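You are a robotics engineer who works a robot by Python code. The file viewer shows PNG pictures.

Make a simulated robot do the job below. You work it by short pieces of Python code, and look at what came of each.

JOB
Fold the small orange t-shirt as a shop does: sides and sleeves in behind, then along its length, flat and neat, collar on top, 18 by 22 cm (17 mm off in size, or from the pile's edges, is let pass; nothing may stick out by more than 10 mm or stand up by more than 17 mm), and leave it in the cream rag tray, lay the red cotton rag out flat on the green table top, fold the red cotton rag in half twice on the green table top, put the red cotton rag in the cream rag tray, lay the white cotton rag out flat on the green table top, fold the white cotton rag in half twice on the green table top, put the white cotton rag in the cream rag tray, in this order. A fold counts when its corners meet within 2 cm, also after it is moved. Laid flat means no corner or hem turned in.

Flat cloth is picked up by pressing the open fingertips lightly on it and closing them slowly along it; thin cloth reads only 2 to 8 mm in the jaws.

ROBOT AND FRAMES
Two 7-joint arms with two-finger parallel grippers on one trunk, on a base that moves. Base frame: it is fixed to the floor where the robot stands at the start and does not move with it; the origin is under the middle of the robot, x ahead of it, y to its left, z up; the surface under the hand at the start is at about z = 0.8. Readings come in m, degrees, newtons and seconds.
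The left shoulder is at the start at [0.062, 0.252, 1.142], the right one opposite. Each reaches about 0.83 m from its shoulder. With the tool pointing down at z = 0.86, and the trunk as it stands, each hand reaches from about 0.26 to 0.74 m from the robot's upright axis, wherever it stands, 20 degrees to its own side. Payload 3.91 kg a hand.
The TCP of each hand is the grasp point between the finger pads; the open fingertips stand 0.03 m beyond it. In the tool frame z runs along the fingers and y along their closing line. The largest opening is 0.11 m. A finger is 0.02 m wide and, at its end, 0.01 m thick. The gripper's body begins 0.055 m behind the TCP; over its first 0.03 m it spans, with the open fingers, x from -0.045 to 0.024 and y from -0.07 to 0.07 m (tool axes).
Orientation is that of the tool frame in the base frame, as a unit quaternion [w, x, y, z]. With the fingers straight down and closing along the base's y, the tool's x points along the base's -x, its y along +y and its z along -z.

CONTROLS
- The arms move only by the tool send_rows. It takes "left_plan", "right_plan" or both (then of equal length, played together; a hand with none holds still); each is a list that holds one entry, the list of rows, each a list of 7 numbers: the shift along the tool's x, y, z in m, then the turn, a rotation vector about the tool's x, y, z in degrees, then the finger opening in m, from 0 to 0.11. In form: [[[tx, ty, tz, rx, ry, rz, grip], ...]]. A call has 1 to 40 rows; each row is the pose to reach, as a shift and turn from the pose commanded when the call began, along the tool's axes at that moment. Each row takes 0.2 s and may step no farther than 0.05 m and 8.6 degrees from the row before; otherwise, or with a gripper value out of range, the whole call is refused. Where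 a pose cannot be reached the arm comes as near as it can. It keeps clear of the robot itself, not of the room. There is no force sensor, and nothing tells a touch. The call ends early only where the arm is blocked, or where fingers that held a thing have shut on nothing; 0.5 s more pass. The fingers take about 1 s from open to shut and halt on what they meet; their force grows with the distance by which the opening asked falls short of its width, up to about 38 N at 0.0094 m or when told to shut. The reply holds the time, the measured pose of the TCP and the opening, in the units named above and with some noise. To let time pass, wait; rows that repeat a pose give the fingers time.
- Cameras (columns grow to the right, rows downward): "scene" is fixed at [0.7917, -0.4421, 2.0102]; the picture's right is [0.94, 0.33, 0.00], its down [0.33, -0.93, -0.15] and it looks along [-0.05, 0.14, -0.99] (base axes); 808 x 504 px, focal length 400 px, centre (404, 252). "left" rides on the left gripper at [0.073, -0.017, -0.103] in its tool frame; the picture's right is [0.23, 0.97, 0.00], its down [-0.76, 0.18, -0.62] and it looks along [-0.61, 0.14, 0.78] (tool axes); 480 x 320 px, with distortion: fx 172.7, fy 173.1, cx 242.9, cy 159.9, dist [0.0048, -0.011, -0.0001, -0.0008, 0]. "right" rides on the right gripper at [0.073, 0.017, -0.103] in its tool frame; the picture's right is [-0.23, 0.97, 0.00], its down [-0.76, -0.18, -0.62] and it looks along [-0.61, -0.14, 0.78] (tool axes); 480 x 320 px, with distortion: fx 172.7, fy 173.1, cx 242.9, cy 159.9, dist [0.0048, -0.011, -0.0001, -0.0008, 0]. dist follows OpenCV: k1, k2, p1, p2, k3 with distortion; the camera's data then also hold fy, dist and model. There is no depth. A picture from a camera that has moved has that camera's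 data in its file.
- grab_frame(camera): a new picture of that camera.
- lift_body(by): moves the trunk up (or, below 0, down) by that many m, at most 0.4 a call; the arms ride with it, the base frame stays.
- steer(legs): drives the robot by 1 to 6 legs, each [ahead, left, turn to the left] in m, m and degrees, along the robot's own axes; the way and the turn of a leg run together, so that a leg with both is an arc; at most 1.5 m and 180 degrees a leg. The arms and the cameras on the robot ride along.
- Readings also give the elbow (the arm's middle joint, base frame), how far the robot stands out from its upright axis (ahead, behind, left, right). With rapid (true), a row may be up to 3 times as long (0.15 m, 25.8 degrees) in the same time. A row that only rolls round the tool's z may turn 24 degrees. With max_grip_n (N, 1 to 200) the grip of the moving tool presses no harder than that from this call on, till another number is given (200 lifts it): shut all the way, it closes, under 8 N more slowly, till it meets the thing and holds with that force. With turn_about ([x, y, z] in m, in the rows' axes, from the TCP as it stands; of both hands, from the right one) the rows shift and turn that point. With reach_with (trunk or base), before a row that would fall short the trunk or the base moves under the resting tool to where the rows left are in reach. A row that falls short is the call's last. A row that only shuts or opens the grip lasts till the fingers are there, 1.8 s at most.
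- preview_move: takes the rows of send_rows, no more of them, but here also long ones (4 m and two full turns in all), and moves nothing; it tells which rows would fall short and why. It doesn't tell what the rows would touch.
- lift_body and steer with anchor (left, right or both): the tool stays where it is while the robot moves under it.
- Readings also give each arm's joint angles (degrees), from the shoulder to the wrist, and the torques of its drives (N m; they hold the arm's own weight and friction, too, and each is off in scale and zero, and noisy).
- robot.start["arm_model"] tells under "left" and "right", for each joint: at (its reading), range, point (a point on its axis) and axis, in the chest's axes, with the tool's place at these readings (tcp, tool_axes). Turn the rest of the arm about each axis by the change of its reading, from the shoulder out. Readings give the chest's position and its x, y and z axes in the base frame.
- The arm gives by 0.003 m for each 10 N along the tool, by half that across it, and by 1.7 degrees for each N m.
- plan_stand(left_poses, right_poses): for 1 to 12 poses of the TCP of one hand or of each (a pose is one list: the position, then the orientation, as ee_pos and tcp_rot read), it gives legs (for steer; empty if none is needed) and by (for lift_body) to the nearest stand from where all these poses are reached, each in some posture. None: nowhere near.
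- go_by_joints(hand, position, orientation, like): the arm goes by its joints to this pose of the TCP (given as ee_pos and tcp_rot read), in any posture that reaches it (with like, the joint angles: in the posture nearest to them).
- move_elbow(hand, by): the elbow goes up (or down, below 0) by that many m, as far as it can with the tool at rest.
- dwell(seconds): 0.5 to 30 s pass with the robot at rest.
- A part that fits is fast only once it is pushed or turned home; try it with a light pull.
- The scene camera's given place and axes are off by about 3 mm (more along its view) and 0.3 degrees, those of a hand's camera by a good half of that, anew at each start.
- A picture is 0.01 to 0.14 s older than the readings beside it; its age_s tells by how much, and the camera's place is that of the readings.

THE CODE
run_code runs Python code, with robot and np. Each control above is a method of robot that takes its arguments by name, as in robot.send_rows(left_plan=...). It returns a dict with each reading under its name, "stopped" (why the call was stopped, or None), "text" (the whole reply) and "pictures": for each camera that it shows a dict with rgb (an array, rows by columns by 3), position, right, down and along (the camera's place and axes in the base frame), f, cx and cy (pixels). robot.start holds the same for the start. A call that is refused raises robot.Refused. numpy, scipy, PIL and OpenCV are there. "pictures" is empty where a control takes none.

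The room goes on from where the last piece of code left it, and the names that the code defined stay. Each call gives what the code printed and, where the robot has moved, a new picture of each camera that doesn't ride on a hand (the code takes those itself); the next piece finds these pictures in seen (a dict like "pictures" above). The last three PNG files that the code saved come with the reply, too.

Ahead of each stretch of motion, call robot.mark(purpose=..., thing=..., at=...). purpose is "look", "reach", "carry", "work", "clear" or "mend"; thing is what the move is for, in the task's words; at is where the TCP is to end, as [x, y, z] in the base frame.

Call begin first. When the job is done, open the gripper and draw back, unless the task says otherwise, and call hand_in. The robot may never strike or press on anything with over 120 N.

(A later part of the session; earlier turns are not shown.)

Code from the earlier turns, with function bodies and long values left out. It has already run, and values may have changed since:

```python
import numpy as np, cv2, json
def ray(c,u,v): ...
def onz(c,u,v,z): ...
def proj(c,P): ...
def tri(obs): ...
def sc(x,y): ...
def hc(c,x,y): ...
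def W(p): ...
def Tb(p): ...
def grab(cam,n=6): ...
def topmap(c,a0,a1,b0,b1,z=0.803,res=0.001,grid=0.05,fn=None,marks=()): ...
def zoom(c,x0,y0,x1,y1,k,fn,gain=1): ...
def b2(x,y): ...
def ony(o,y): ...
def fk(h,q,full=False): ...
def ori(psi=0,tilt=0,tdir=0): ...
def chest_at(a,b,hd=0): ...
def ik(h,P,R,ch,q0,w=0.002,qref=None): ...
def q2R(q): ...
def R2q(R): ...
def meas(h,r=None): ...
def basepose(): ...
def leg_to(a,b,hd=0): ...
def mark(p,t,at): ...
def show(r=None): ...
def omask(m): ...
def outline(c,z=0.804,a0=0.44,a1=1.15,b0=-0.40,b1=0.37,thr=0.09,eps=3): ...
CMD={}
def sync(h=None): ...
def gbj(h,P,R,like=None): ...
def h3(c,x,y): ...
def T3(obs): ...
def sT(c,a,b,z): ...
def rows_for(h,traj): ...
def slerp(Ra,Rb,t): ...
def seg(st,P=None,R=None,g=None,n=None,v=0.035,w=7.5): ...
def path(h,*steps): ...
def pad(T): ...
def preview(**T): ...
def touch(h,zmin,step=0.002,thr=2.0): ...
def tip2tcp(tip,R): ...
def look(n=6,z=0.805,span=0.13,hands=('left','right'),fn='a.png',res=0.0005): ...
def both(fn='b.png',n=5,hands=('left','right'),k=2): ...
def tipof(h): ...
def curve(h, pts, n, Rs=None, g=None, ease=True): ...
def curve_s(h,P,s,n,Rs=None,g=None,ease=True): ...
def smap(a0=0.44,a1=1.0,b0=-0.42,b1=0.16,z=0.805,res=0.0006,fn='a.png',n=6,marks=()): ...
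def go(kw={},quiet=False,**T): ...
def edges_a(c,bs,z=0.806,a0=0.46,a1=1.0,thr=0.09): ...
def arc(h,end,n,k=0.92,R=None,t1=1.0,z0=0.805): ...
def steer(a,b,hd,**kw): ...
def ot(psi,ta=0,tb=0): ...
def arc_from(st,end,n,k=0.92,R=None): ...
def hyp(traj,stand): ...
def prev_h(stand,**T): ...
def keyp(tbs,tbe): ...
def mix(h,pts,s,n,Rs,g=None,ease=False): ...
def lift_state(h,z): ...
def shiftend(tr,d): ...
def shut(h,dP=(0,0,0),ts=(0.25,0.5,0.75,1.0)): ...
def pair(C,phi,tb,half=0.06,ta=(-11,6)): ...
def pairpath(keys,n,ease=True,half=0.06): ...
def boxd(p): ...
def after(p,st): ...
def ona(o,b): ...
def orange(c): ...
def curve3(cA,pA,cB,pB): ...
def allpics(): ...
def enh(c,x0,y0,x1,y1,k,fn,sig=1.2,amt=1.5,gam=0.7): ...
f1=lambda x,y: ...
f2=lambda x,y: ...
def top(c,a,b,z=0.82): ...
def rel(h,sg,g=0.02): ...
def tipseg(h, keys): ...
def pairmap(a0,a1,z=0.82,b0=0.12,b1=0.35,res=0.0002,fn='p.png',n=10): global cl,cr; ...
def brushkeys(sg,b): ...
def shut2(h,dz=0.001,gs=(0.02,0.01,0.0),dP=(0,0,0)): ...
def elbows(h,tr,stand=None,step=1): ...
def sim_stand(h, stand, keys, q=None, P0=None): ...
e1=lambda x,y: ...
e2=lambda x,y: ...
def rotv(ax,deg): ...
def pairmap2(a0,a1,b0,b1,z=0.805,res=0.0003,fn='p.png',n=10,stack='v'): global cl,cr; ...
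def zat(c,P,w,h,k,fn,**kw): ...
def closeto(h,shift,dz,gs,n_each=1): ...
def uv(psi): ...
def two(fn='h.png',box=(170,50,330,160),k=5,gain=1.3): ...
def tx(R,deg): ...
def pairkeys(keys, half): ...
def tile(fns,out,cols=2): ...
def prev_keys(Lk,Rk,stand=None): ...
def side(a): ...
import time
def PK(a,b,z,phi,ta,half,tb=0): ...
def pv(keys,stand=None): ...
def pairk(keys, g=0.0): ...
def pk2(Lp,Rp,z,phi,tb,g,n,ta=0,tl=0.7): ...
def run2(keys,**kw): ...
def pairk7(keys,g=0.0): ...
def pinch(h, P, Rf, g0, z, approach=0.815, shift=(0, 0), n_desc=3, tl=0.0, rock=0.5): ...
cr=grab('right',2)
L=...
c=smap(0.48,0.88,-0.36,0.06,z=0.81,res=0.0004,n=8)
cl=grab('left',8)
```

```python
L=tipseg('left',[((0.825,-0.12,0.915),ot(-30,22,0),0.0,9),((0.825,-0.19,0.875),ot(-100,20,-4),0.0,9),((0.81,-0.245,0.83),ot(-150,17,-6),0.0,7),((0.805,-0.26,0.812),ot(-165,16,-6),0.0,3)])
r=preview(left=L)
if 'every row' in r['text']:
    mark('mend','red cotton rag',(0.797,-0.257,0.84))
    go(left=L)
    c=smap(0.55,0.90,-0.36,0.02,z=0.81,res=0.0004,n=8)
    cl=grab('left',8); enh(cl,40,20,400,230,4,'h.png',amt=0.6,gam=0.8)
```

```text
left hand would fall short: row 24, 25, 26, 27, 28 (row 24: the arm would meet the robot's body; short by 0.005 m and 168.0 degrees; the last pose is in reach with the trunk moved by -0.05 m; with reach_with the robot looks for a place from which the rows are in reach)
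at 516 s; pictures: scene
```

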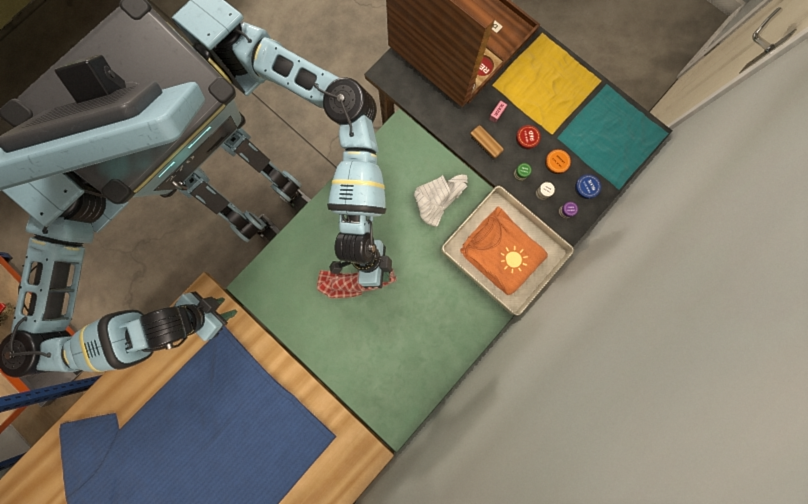

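```python
L1=tipseg('left',[((0.825,-0.12,0.915),ot(-30,22,-3),0.0,9),((0.825,-0.185,0.875),ot(-100,21,-9),0.0,9)])
r=preview(left=L1)
if 'every row' in r['text']:
    mark('mend','red cotton rag',(0.797,-0.245,0.84))
    go(left=L1)
    L=tipseg('left',[((0.812,-0.238,0.83),ot(-150,19,-14),0.0,7),((0.805,-0.25,0.813),ot(-165,18,-14),0.0,3)])
    r=preview(left=L)
    if 'every row' in r['text']: go(left=L)
    c=smap(0.55,0.90,-0.36,0.02,z=0.81,res=0.0004,n=8)
    cl=grab('left',8); enh(cl,40,20,400,230,4,'h.png',amt=0.6,gam=0.8)
```

```text
every row is in reach
left t 520.0 tip [ 0.8245 -0.1857  0.8751] err mm [-0.5 -0.6  0.1] deg [-0.2  0.   0.2] open 0.0019 q [ 115    0 -106   50   88  -58  -46] tq [22.94, 0.82, 5.66, -1.63]
every row is in reach
left t 522.4 tip [ 0.8048 -0.2501  0.8132] err mm [-0.1 -0.1  0.2] deg [ 0.1  0.1 -0.2] open 0.0019 q [ 107  -10 -105   36   92  -53 -117] tq [22.89, -0.11, 4.32, -0.31]
at 522 s; pictures: scene, a.png, h.png
```

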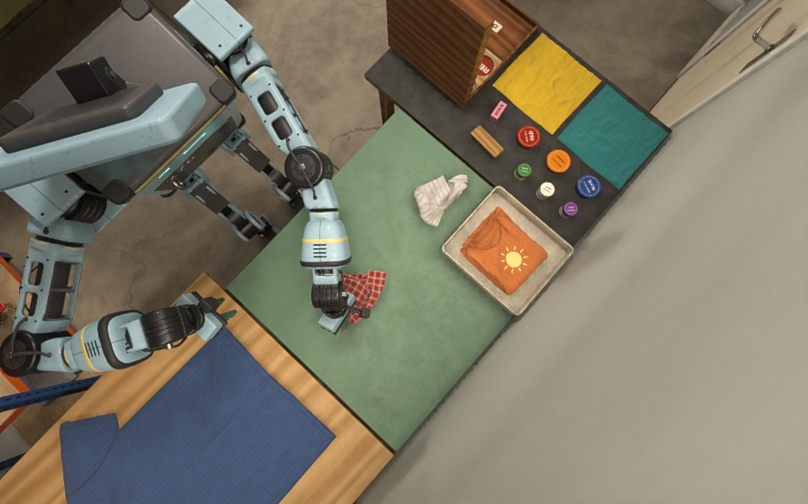

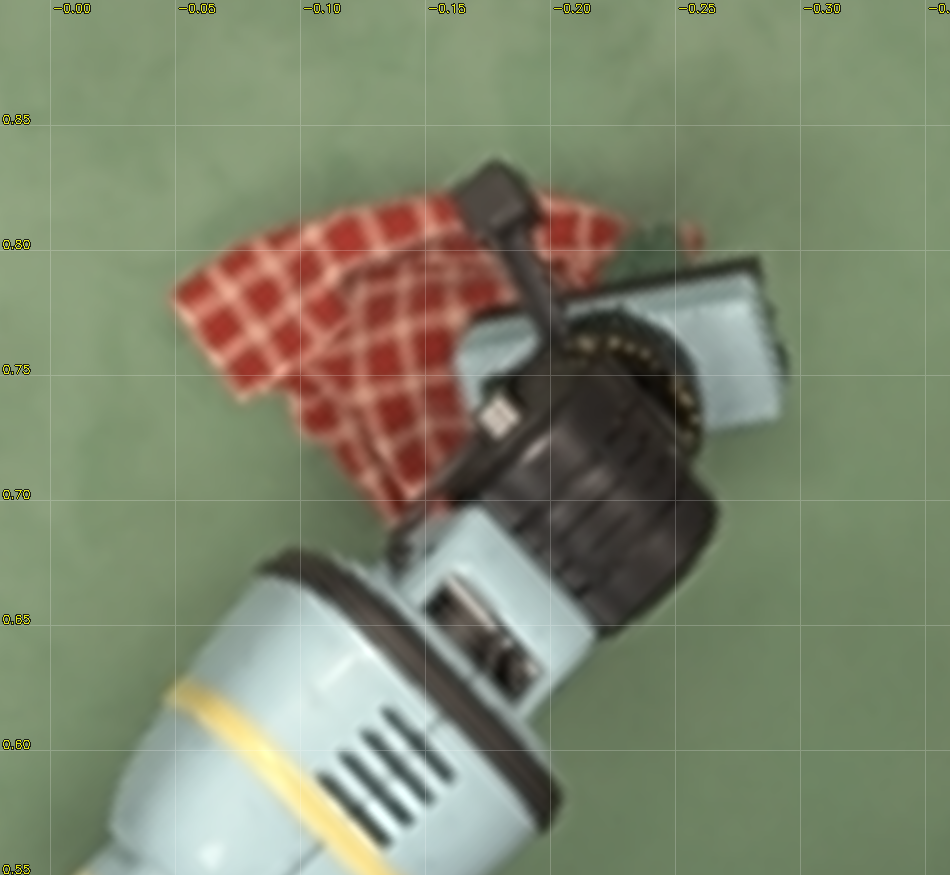

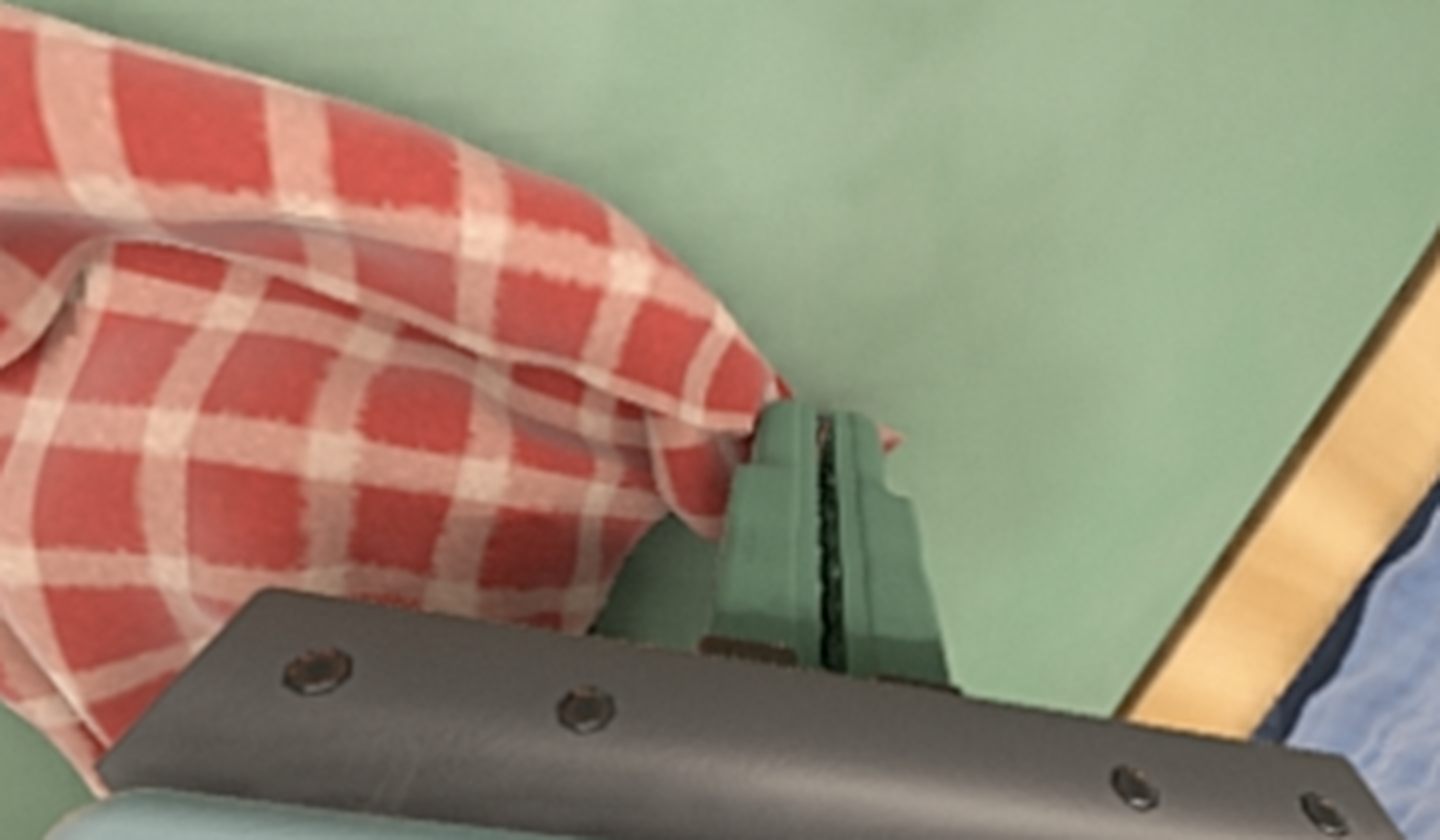

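```python
Rl=CMD['left'][1]; t0=tipof('left')
mark('mend','red cotton rag',(0.78,-0.08,0.875))
L=tipseg('left',[(t0+[0,0,0.001],Rl,0.016,2),(t0-0.012*Rl[:,2],Rl,0.022,2),(t0-0.045*Rl[:,2],Rl,0.03,2),((0.785,-0.15,0.89),ot(-105,14,-8),0.033,7),((0.78,-0.09,0.875),ot(-40,8,-2),0.033,8)])
R_=tipseg('right',[((0.56,-0.40,0.97),ot(90,0,15),0.036,8),((0.68,-0.36,0.93),ot(50,8,10),0.033,6),((0.76,-0.30,0.895),ot(10,9,5),0.033,7)])
r=preview(left=L,right=R_)
if 'every row' in r['text']:
    go(left=L,right=R_)
    L=tipseg('left',[((0.782,-0.08,0.845),ot(20,5,0),0.033,8)])
    R_=tipseg('right',[((0.795,-0.262,0.85),ot(-5,8,0),0.033,8)])
    r=preview(left=L,right=R_)
    if 'every row' in r['text']: go(left=L,right=R_)
    pairmap2(0.72,0.85,-0.30,-0.02,z=0.806,res=0.00022,stack='v')
    fl=zat(cl,(0.785,-0.08,0.806),140,100,6,'l2.png'); fr=zat(cr,(0.80,-0.245,0.806),140,100,6,'r2.png'); tile(['l2.png','r2.png'],'h.png')
```

```text
every row is in reach
left t 527.5 tip [ 0.7794 -0.0907  0.875 ] err mm [-0.6 -0.7  0. ] deg [-0.   0.1  0.1] open 0.0331 q [ 120   10 -110   60   99  -69    9] tq [23.48, 1.25, 6.67, -1.74]
right t 527.5 tip [ 0.7595 -0.3011  0.895 ] err mm [-0.4 -1.1 -0. ] deg [-0.1  0.1 -0.2] open 0.0317 q [106  25 -80  76  76 -84  40] tq [16.99, -0.31, 7.88, 0.34]
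every row is in reach
left t 529.5 tip [ 0.7821 -0.0802  0.8447] err mm [ 0.  -0.1 -0.3] deg [-0.1 -0.1  0.1] open 0.0331 q [ 118    8 -113   53  102  -69   64] tq [23.13, 0.58, 5.74, -1.89]
right t 529.5 tip [ 0.794  -0.2623  0.8494] err mm [-0.9 -0.4 -0.6] deg [0.2 0.1 0. ] open 0.0317 q [104  11 -82  54  72 -82  48] tq [17.96, 0.32, 6.08, 0.75]
cams [ 0.7074 -0.1211  0.9718] [ 0.7066 -0.2396  0.9715]
l2.png 173 63 6
r2.png 188 55 6
at 530 s; pictures: scene, p.png, h.png
```

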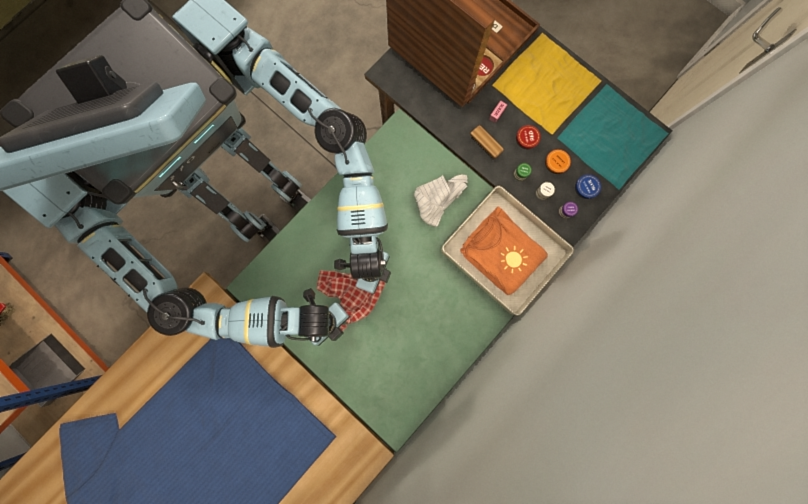

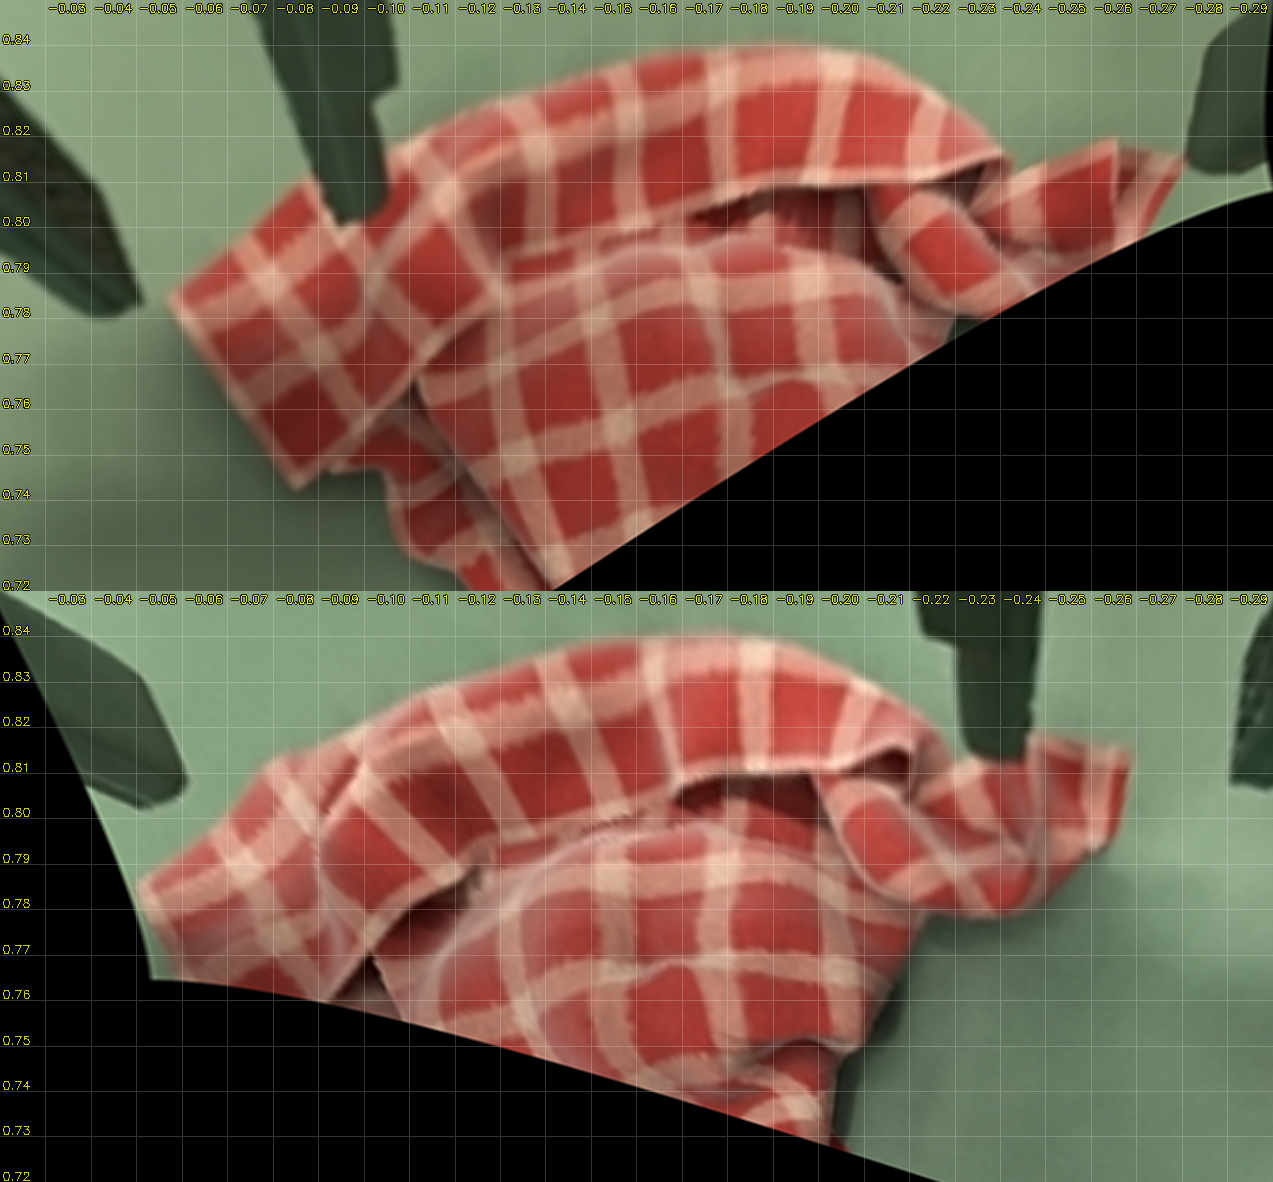

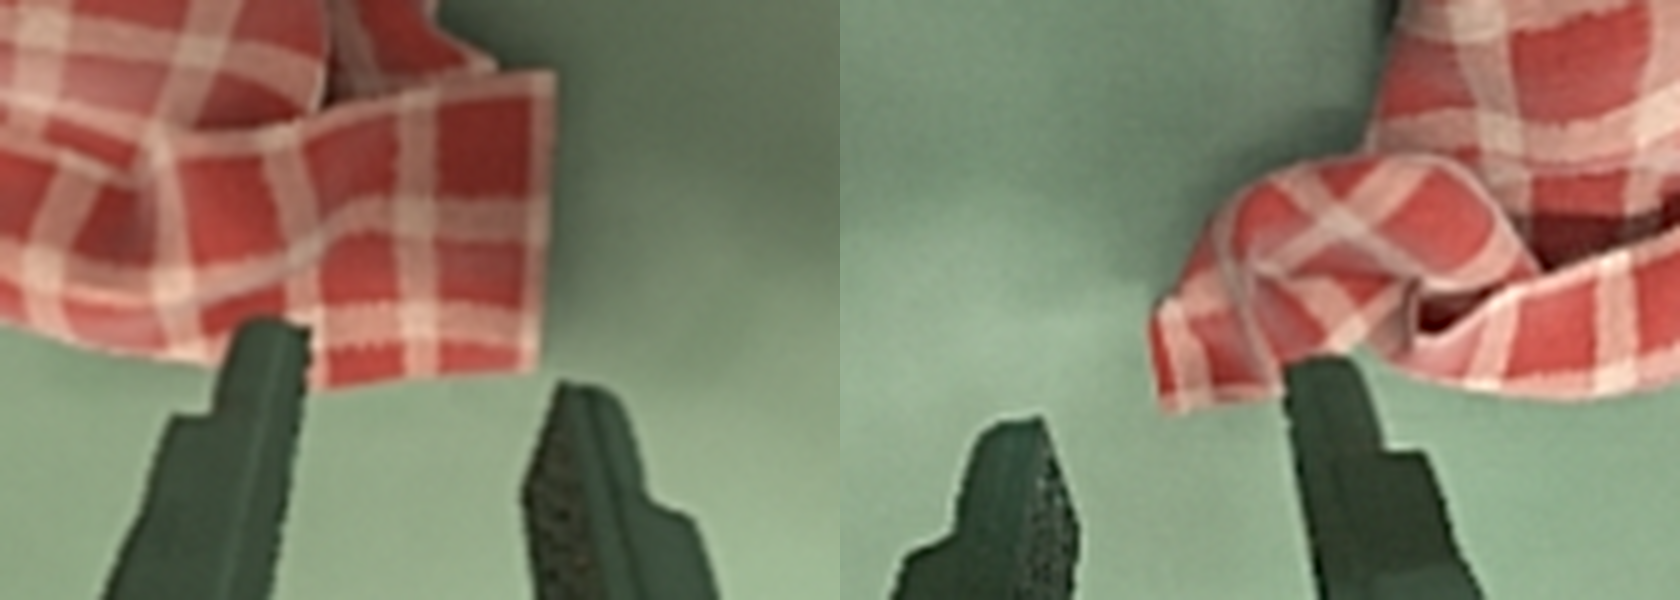

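```python
mark('mend','red cotton rag',(0.797,-0.246,0.84))
RD=ot(0,6,0)
tr=pinch('right',(0.801,-0.2525),RD,0.034,0.810,approach=0.832,shift=(0,0.007),rock=0.4)
L=tipseg('left',[((0.77,0.0,0.90),ot(-30,8,-10),0.04,8),((0.75,0.05,0.95),ot(-65,8,-25),0.04,6)])
r=preview(left=L,right=tr)
if 'every row' in r['text']:
    go(left=L,right=tr)
    cr=grab('right',8); zat(cr,tipof('right'),140,100,8,'h.png')
```

```text
every row is in reach
left t 533.1 tip [0.7492 0.05   0.9504] err mm [-0.7 -0.   0.4] deg [ 0.1  0.2 -0. ] open 0.0389 q [119  44 -96  79 110 -67 -34] tq [20.68, 0.21, 7.88, -0.36]
right t 533.1 tip [ 0.8003 -0.246   0.8104] err mm [-0.7 -0.4  0.4] deg [-0.2 -0.1  0.1] open 0.0019 q [102   1 -82  35  73 -80  35] tq [17.47, -0.47, 4.01, 0.73]
h.png 173 81 8
at 533 s; pictures: scene, h.png
```

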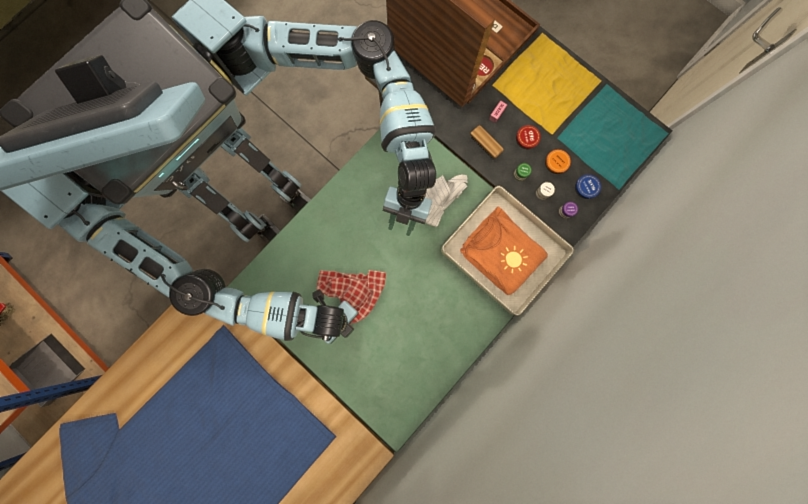

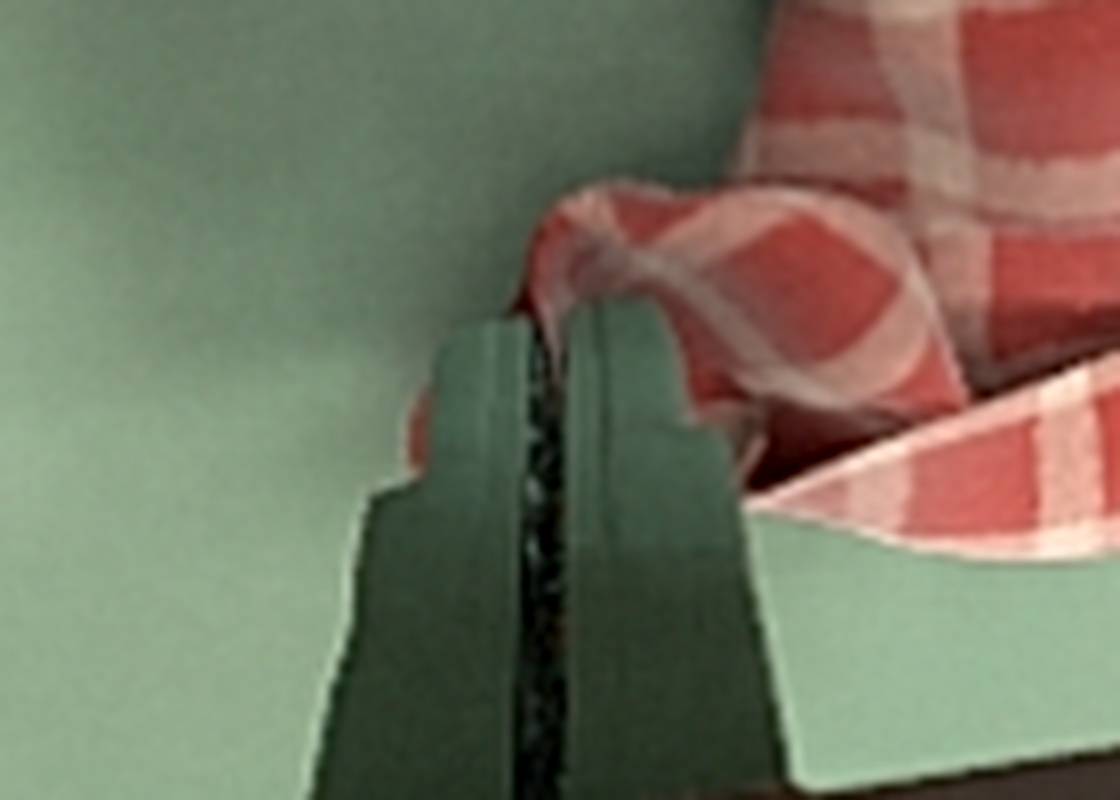

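```python
mark('mend','red cotton rag',(0.675,-0.20,1.185))
R_=tipseg('right',[((0.785,-0.235,0.87),ot(25,11,0),0.0,4),((0.745,-0.21,1.0),ot(70,22,0),0.0,6),((0.71,-0.20,1.10),ot(90,30,0),0.0,5),((0.692,-0.20,1.15),ot(90,34,0),0.0,4),((0.69,-0.20,1.162),ot(90,35,0),0.0,3)])
RH=rotv((1,0,0),-70)@ori(-90)
print(RH[:,2],RH[:,0])
L=tipseg('left',[((0.75,0.05,0.95),CMD['left'][1],0.04,6),((0.745,-0.02,0.955),RH,0.045,14)])
r=preview(left=L,right=R_); print(elbows('left',L,step=5))
```

```text
[ 0.     -0.9397 -0.342 ] [-0.      0.342  -0.9397]
every row is in reach
[([0.45, 0.3, 1.16], 0, [120, 44, -96, 81, 110, -67, -33]), ([0.45, 0.3, 1.16], 0, [120, 44, -96, 81, 110, -67, -33]), ([0.45, 0.31, 1.12], 0, [112, 46, -87, 79, 121, -62, -50]), ([0.45, 0.3, 1.08], 0, [101, 45, -78, 73, 133, -62, -69]), ([0.45, 0.28, 1.05], 0, [94, 40, -71, 66, 142, -68, -84])]
at 533 s; pictures: scene
```

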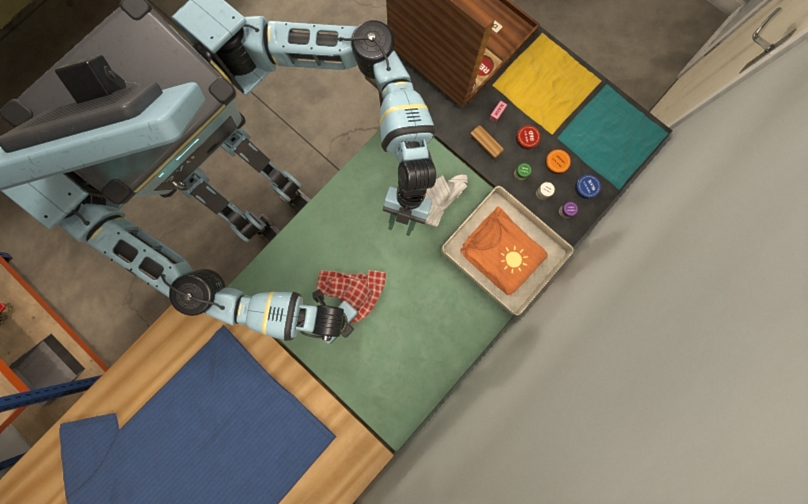

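```python
go(left=L,right=R_)
time.sleep(2.5)
c=grab('scene',3); topmap(c,0.58,0.84,-0.32,0.02,0.96,0.0004,0.02,'a.png')
cl=grab('left',3); enh(cl,90,0,390,220,4,'h.png',amt=0.6,gam=0.8)
cr=grab('right',2); enh(cr,150,0,450,220,4,'b.png',amt=0.6,gam=0.8)
```

```text
left t 537.9 tip [ 0.7444 -0.0207  0.9555] err mm [-0.7 -0.7  0.3] deg [-0.3 -0.3  0. ] open 0.0451 q [ 94  40 -71  65 143 -68 -85] tq [20.02, 3.59, 7.35, 2.53]
right t 537.9 tip [ 0.6893 -0.2003  1.162 ] err mm [-0.6 -0.2  0. ] deg [-0.1  0.   0.1] open 0.0019 q [136  18 -80  96  77 -96 -13] tq [13.94, 0.98, 7.77, -2.1]
at 540 s; pictures: scene, a.png, h.png, b.png
```

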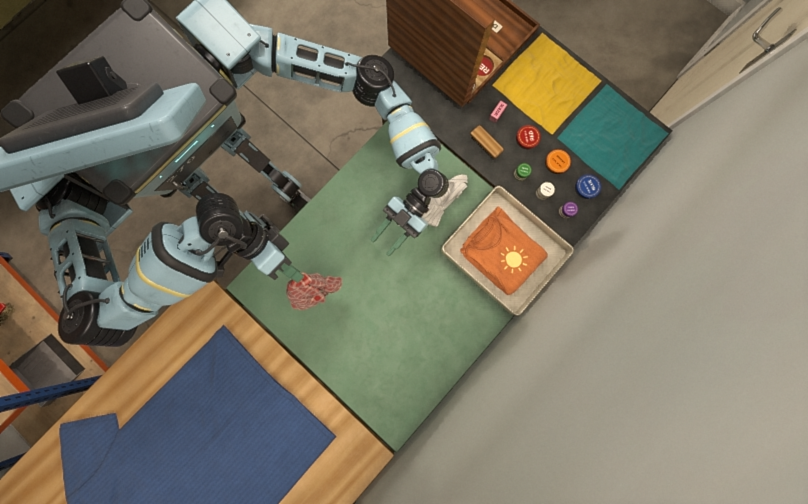

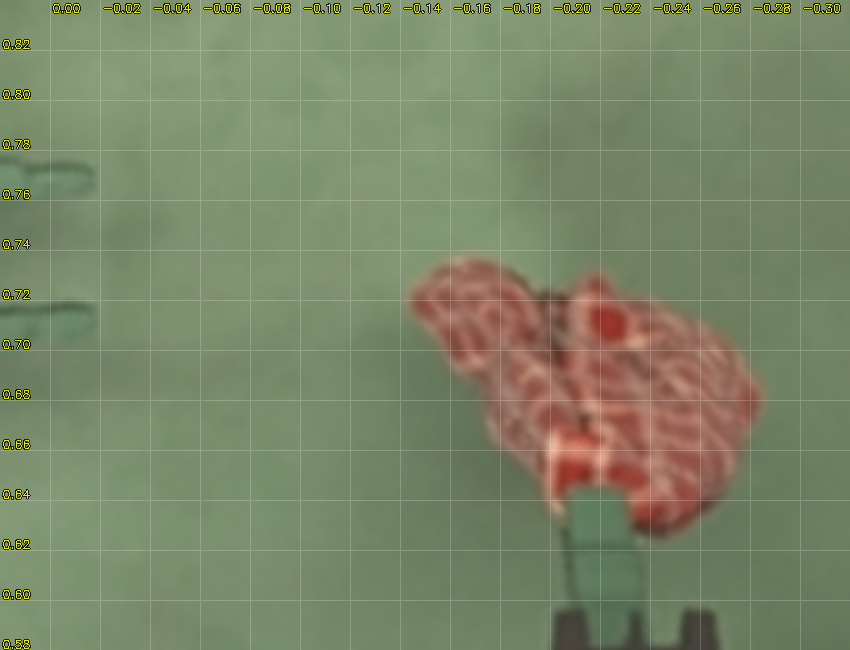

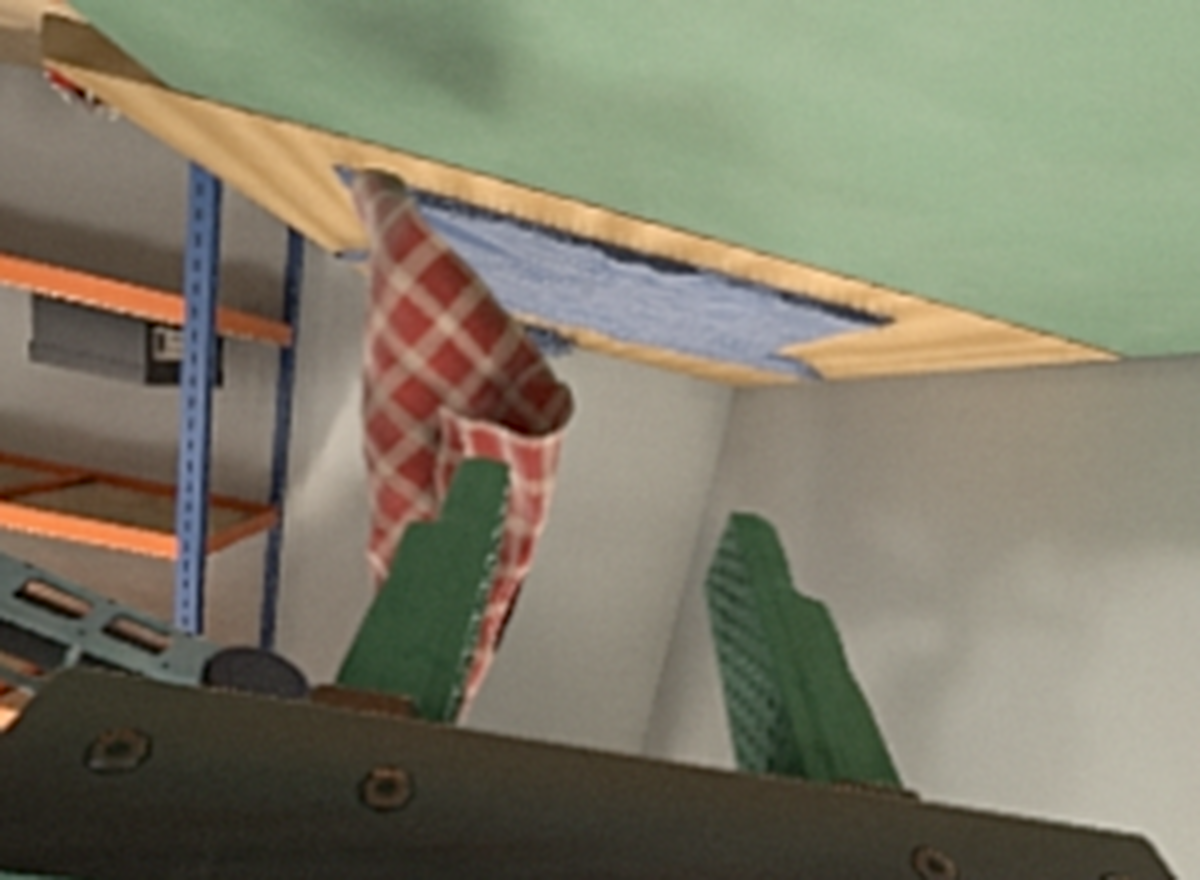

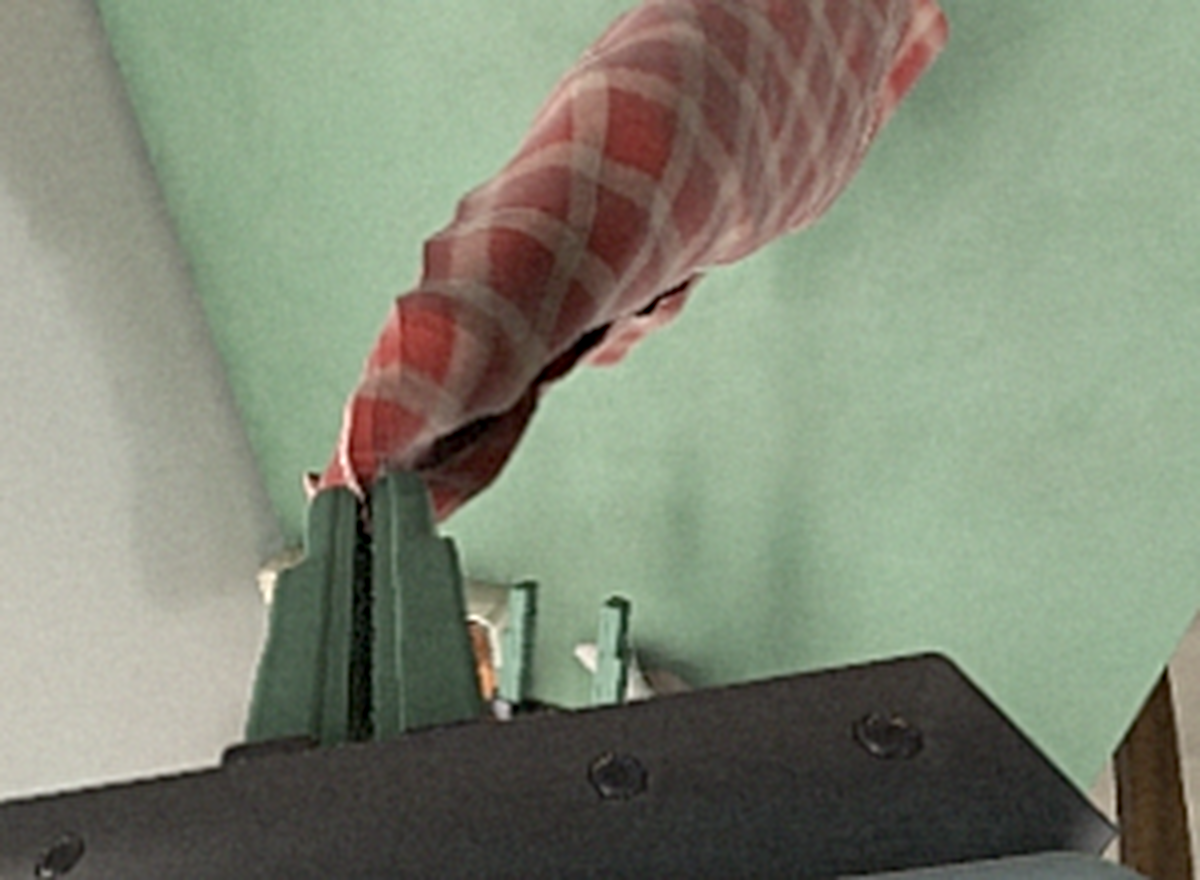

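```python
def onb(c,u,v,b):
    o,d=ray(c,u,v); o=Tb(o); d=Tb(d); return o+d*(b-o[1])/d[1]
print('A',onb(cl,90+440/4,412/4,-0.17).round(3),'B',onb(cl,90+375/4,172/4,-0.23).round(3))
R_=tipseg('right',[((0.69,-0.195,1.165),ot(70,34,0),0.0,4),((0.69,-0.185,1.17),ot(0,32,0),0.0,10),((0.69,-0.18,1.172),ot(-20,32,0),0.0,5),((0.69,-0.18,1.172),ot(-25,32,0),0.0,3)])
r=preview(right=R_)
if 'every row' in r['text']:
    go(right=R_); time.sleep(2.6)
```

```text
A [ 0.683 -0.17   0.948] B [ 0.633 -0.23   0.858]
every row is in reach
right t 545.1 tip [ 0.6894 -0.18    1.1723] err mm [-0.7  0.1  0.3] deg [-0.2 -0.2 -0.1] open 0.0019 q [ 133   12  -74   90   75 -102   99] tq [14.12, 1.2, 7.34, -2.09]
at 545 s; pictures: scene
```

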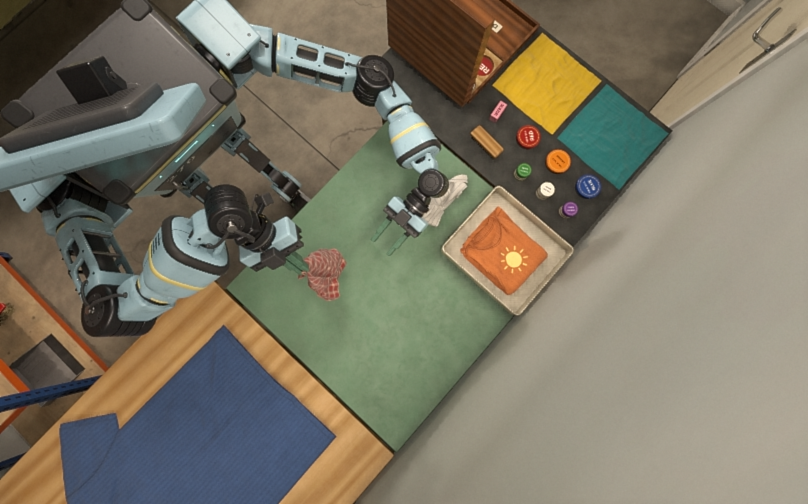

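```python
time.sleep(1.5)
c=grab('scene',4); topmap(c,0.58,0.84,-0.32,0.02,0.95,0.0004,0.02,'a.png')
cl=grab('left',3); enh(cl,140,20,320,180,6,'h.png',amt=0.6,gam=0.8)
cr=grab('right',2); enh(cr,100,0,400,220,4,'b.png',amt=0.6,gam=0.8)
```

```text
at 545 s; pictures: a.png, h.png, b.png
```

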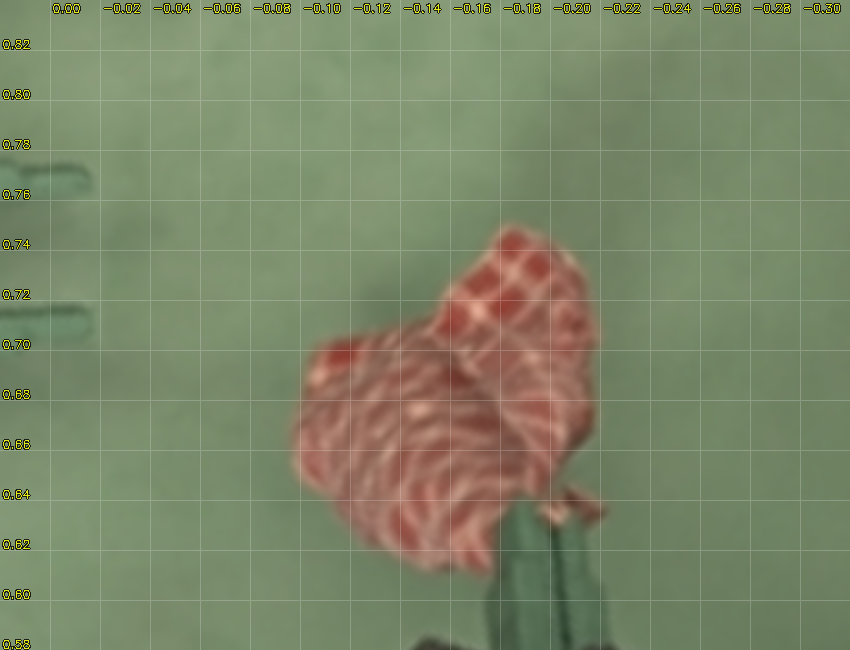

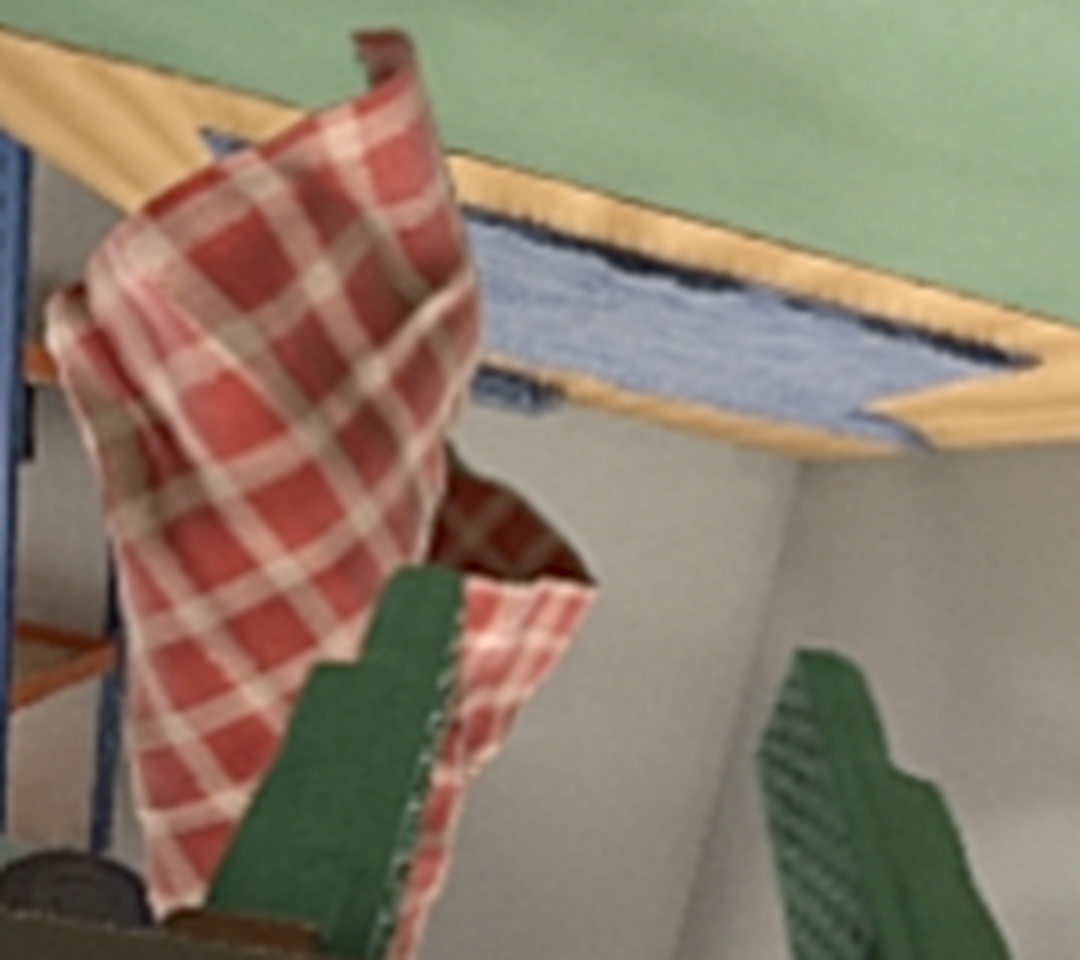

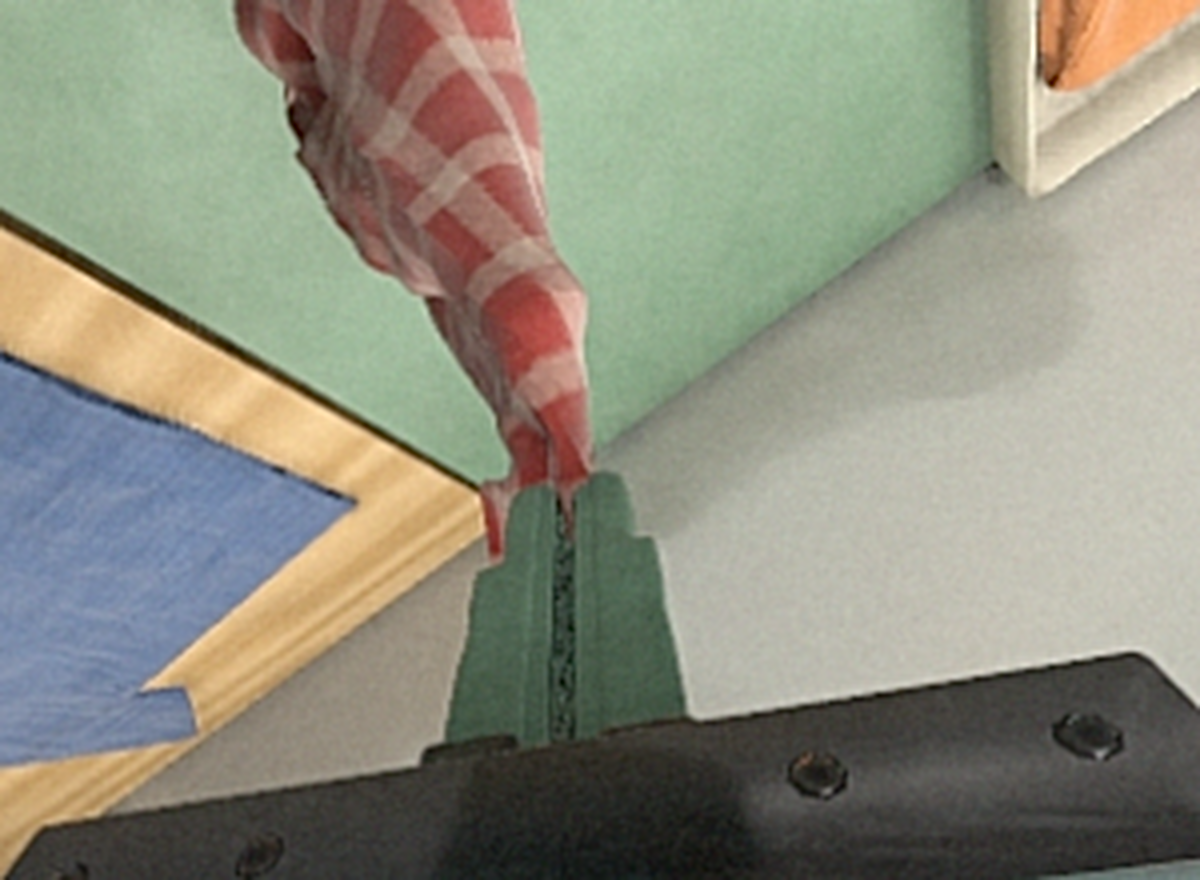

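```python
def side(az,tilt): return ori(az,tilt,az)
for ah,bh in((0.72,-0.18),(0.76,-0.17),(0.80,-0.16)):
    for az,tl in((-20,65),(-30,70)):
        A_=np.array([ah+0.005,bh+0.03,0.955]); Rl=side(az,tl); z=Rl[:,2]
        print(ah,az,end=' ')
        prev_keys([(A_-0.08*z,Rl),(A_+0.015*z,Rl)],[((ah,bh,1.17),ot(70,35+(ah-0.69)*60,0))]*2)
```

```text
0.72 -20 every row is in reach
0.72 -30 every row is in reach
0.76 -20 every row is in reach
0.76 -30 every row is in reach
0.8 -20 every row is in reach
0.8 -30 every row is in reach
at 545 s; pictures: scene
```

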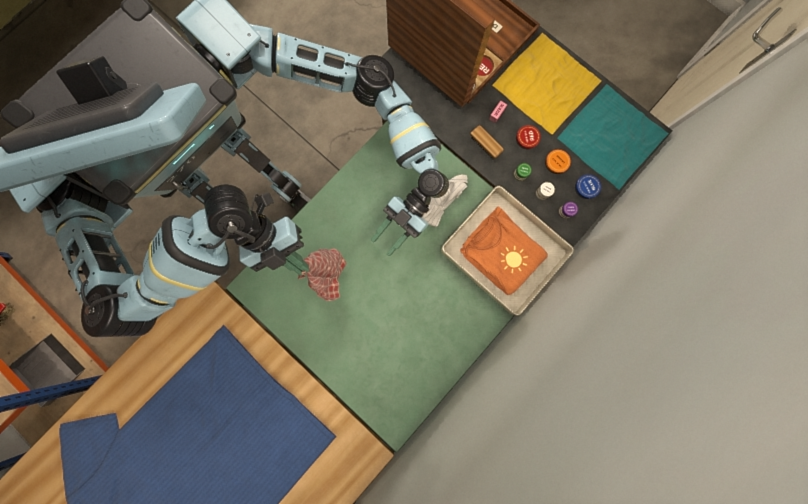

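```python
R_=tipseg('right',[((0.70,-0.18,1.172),ot(-10,33,0),0.0,3),((0.765,-0.165,1.172),ot(62,38,0),0.0,10),((0.78,-0.16,1.172),ot(78,39,0),0.0,5),((0.78,-0.16,1.172),ot(80,39,0),0.0,2)])
L=tipseg('left',[((0.735,-0.02,0.957),side(-84,70),0.045,4),((0.70,-0.04,0.975),side(-50,70),0.045,7),((0.695,-0.085,0.985),side(-24,70),0.045,7)])
r=preview(left=L,right=R_); print(max(e[0][1] for e in elbows('left',L,step=2)))
if 'every row' in r['text']:
    mark('mend','red cotton rag',(0.67,-0.075,0.995))
    go(left=L,right=R_); time.sleep(2.7)
    c=grab('scene',4); topmap(c,0.64,0.90,-0.28,0.0,0.955,0.0003,0.02,'a.png')
    cl=grab('left',3); enh(cl,140,0,340,180,6,'h.png',amt=0.6,gam=0.8)
```

```text
every row is in reach
0.36
left t 550.5 tip [ 0.6945 -0.086   0.9851] err mm [-0.4 -0.8  0. ] deg [-0.3 -0.1 -0.2] open 0.0451 q [ 54  25 -37 128  11 -67  31] tq [13.05, 2.19, 4.68, 5.58]
right t 550.5 tip [ 0.7797 -0.1606  1.172 ] err mm [-0.3 -0.6 -0. ] deg [ 0.2 -0.2 -0.3] open 0.0019 q [137   6 -86  72  73 -86 -14] tq [15.94, 1.82, 6.54, -2.05]
at 552 s; pictures: scene, a.png, h.png
```

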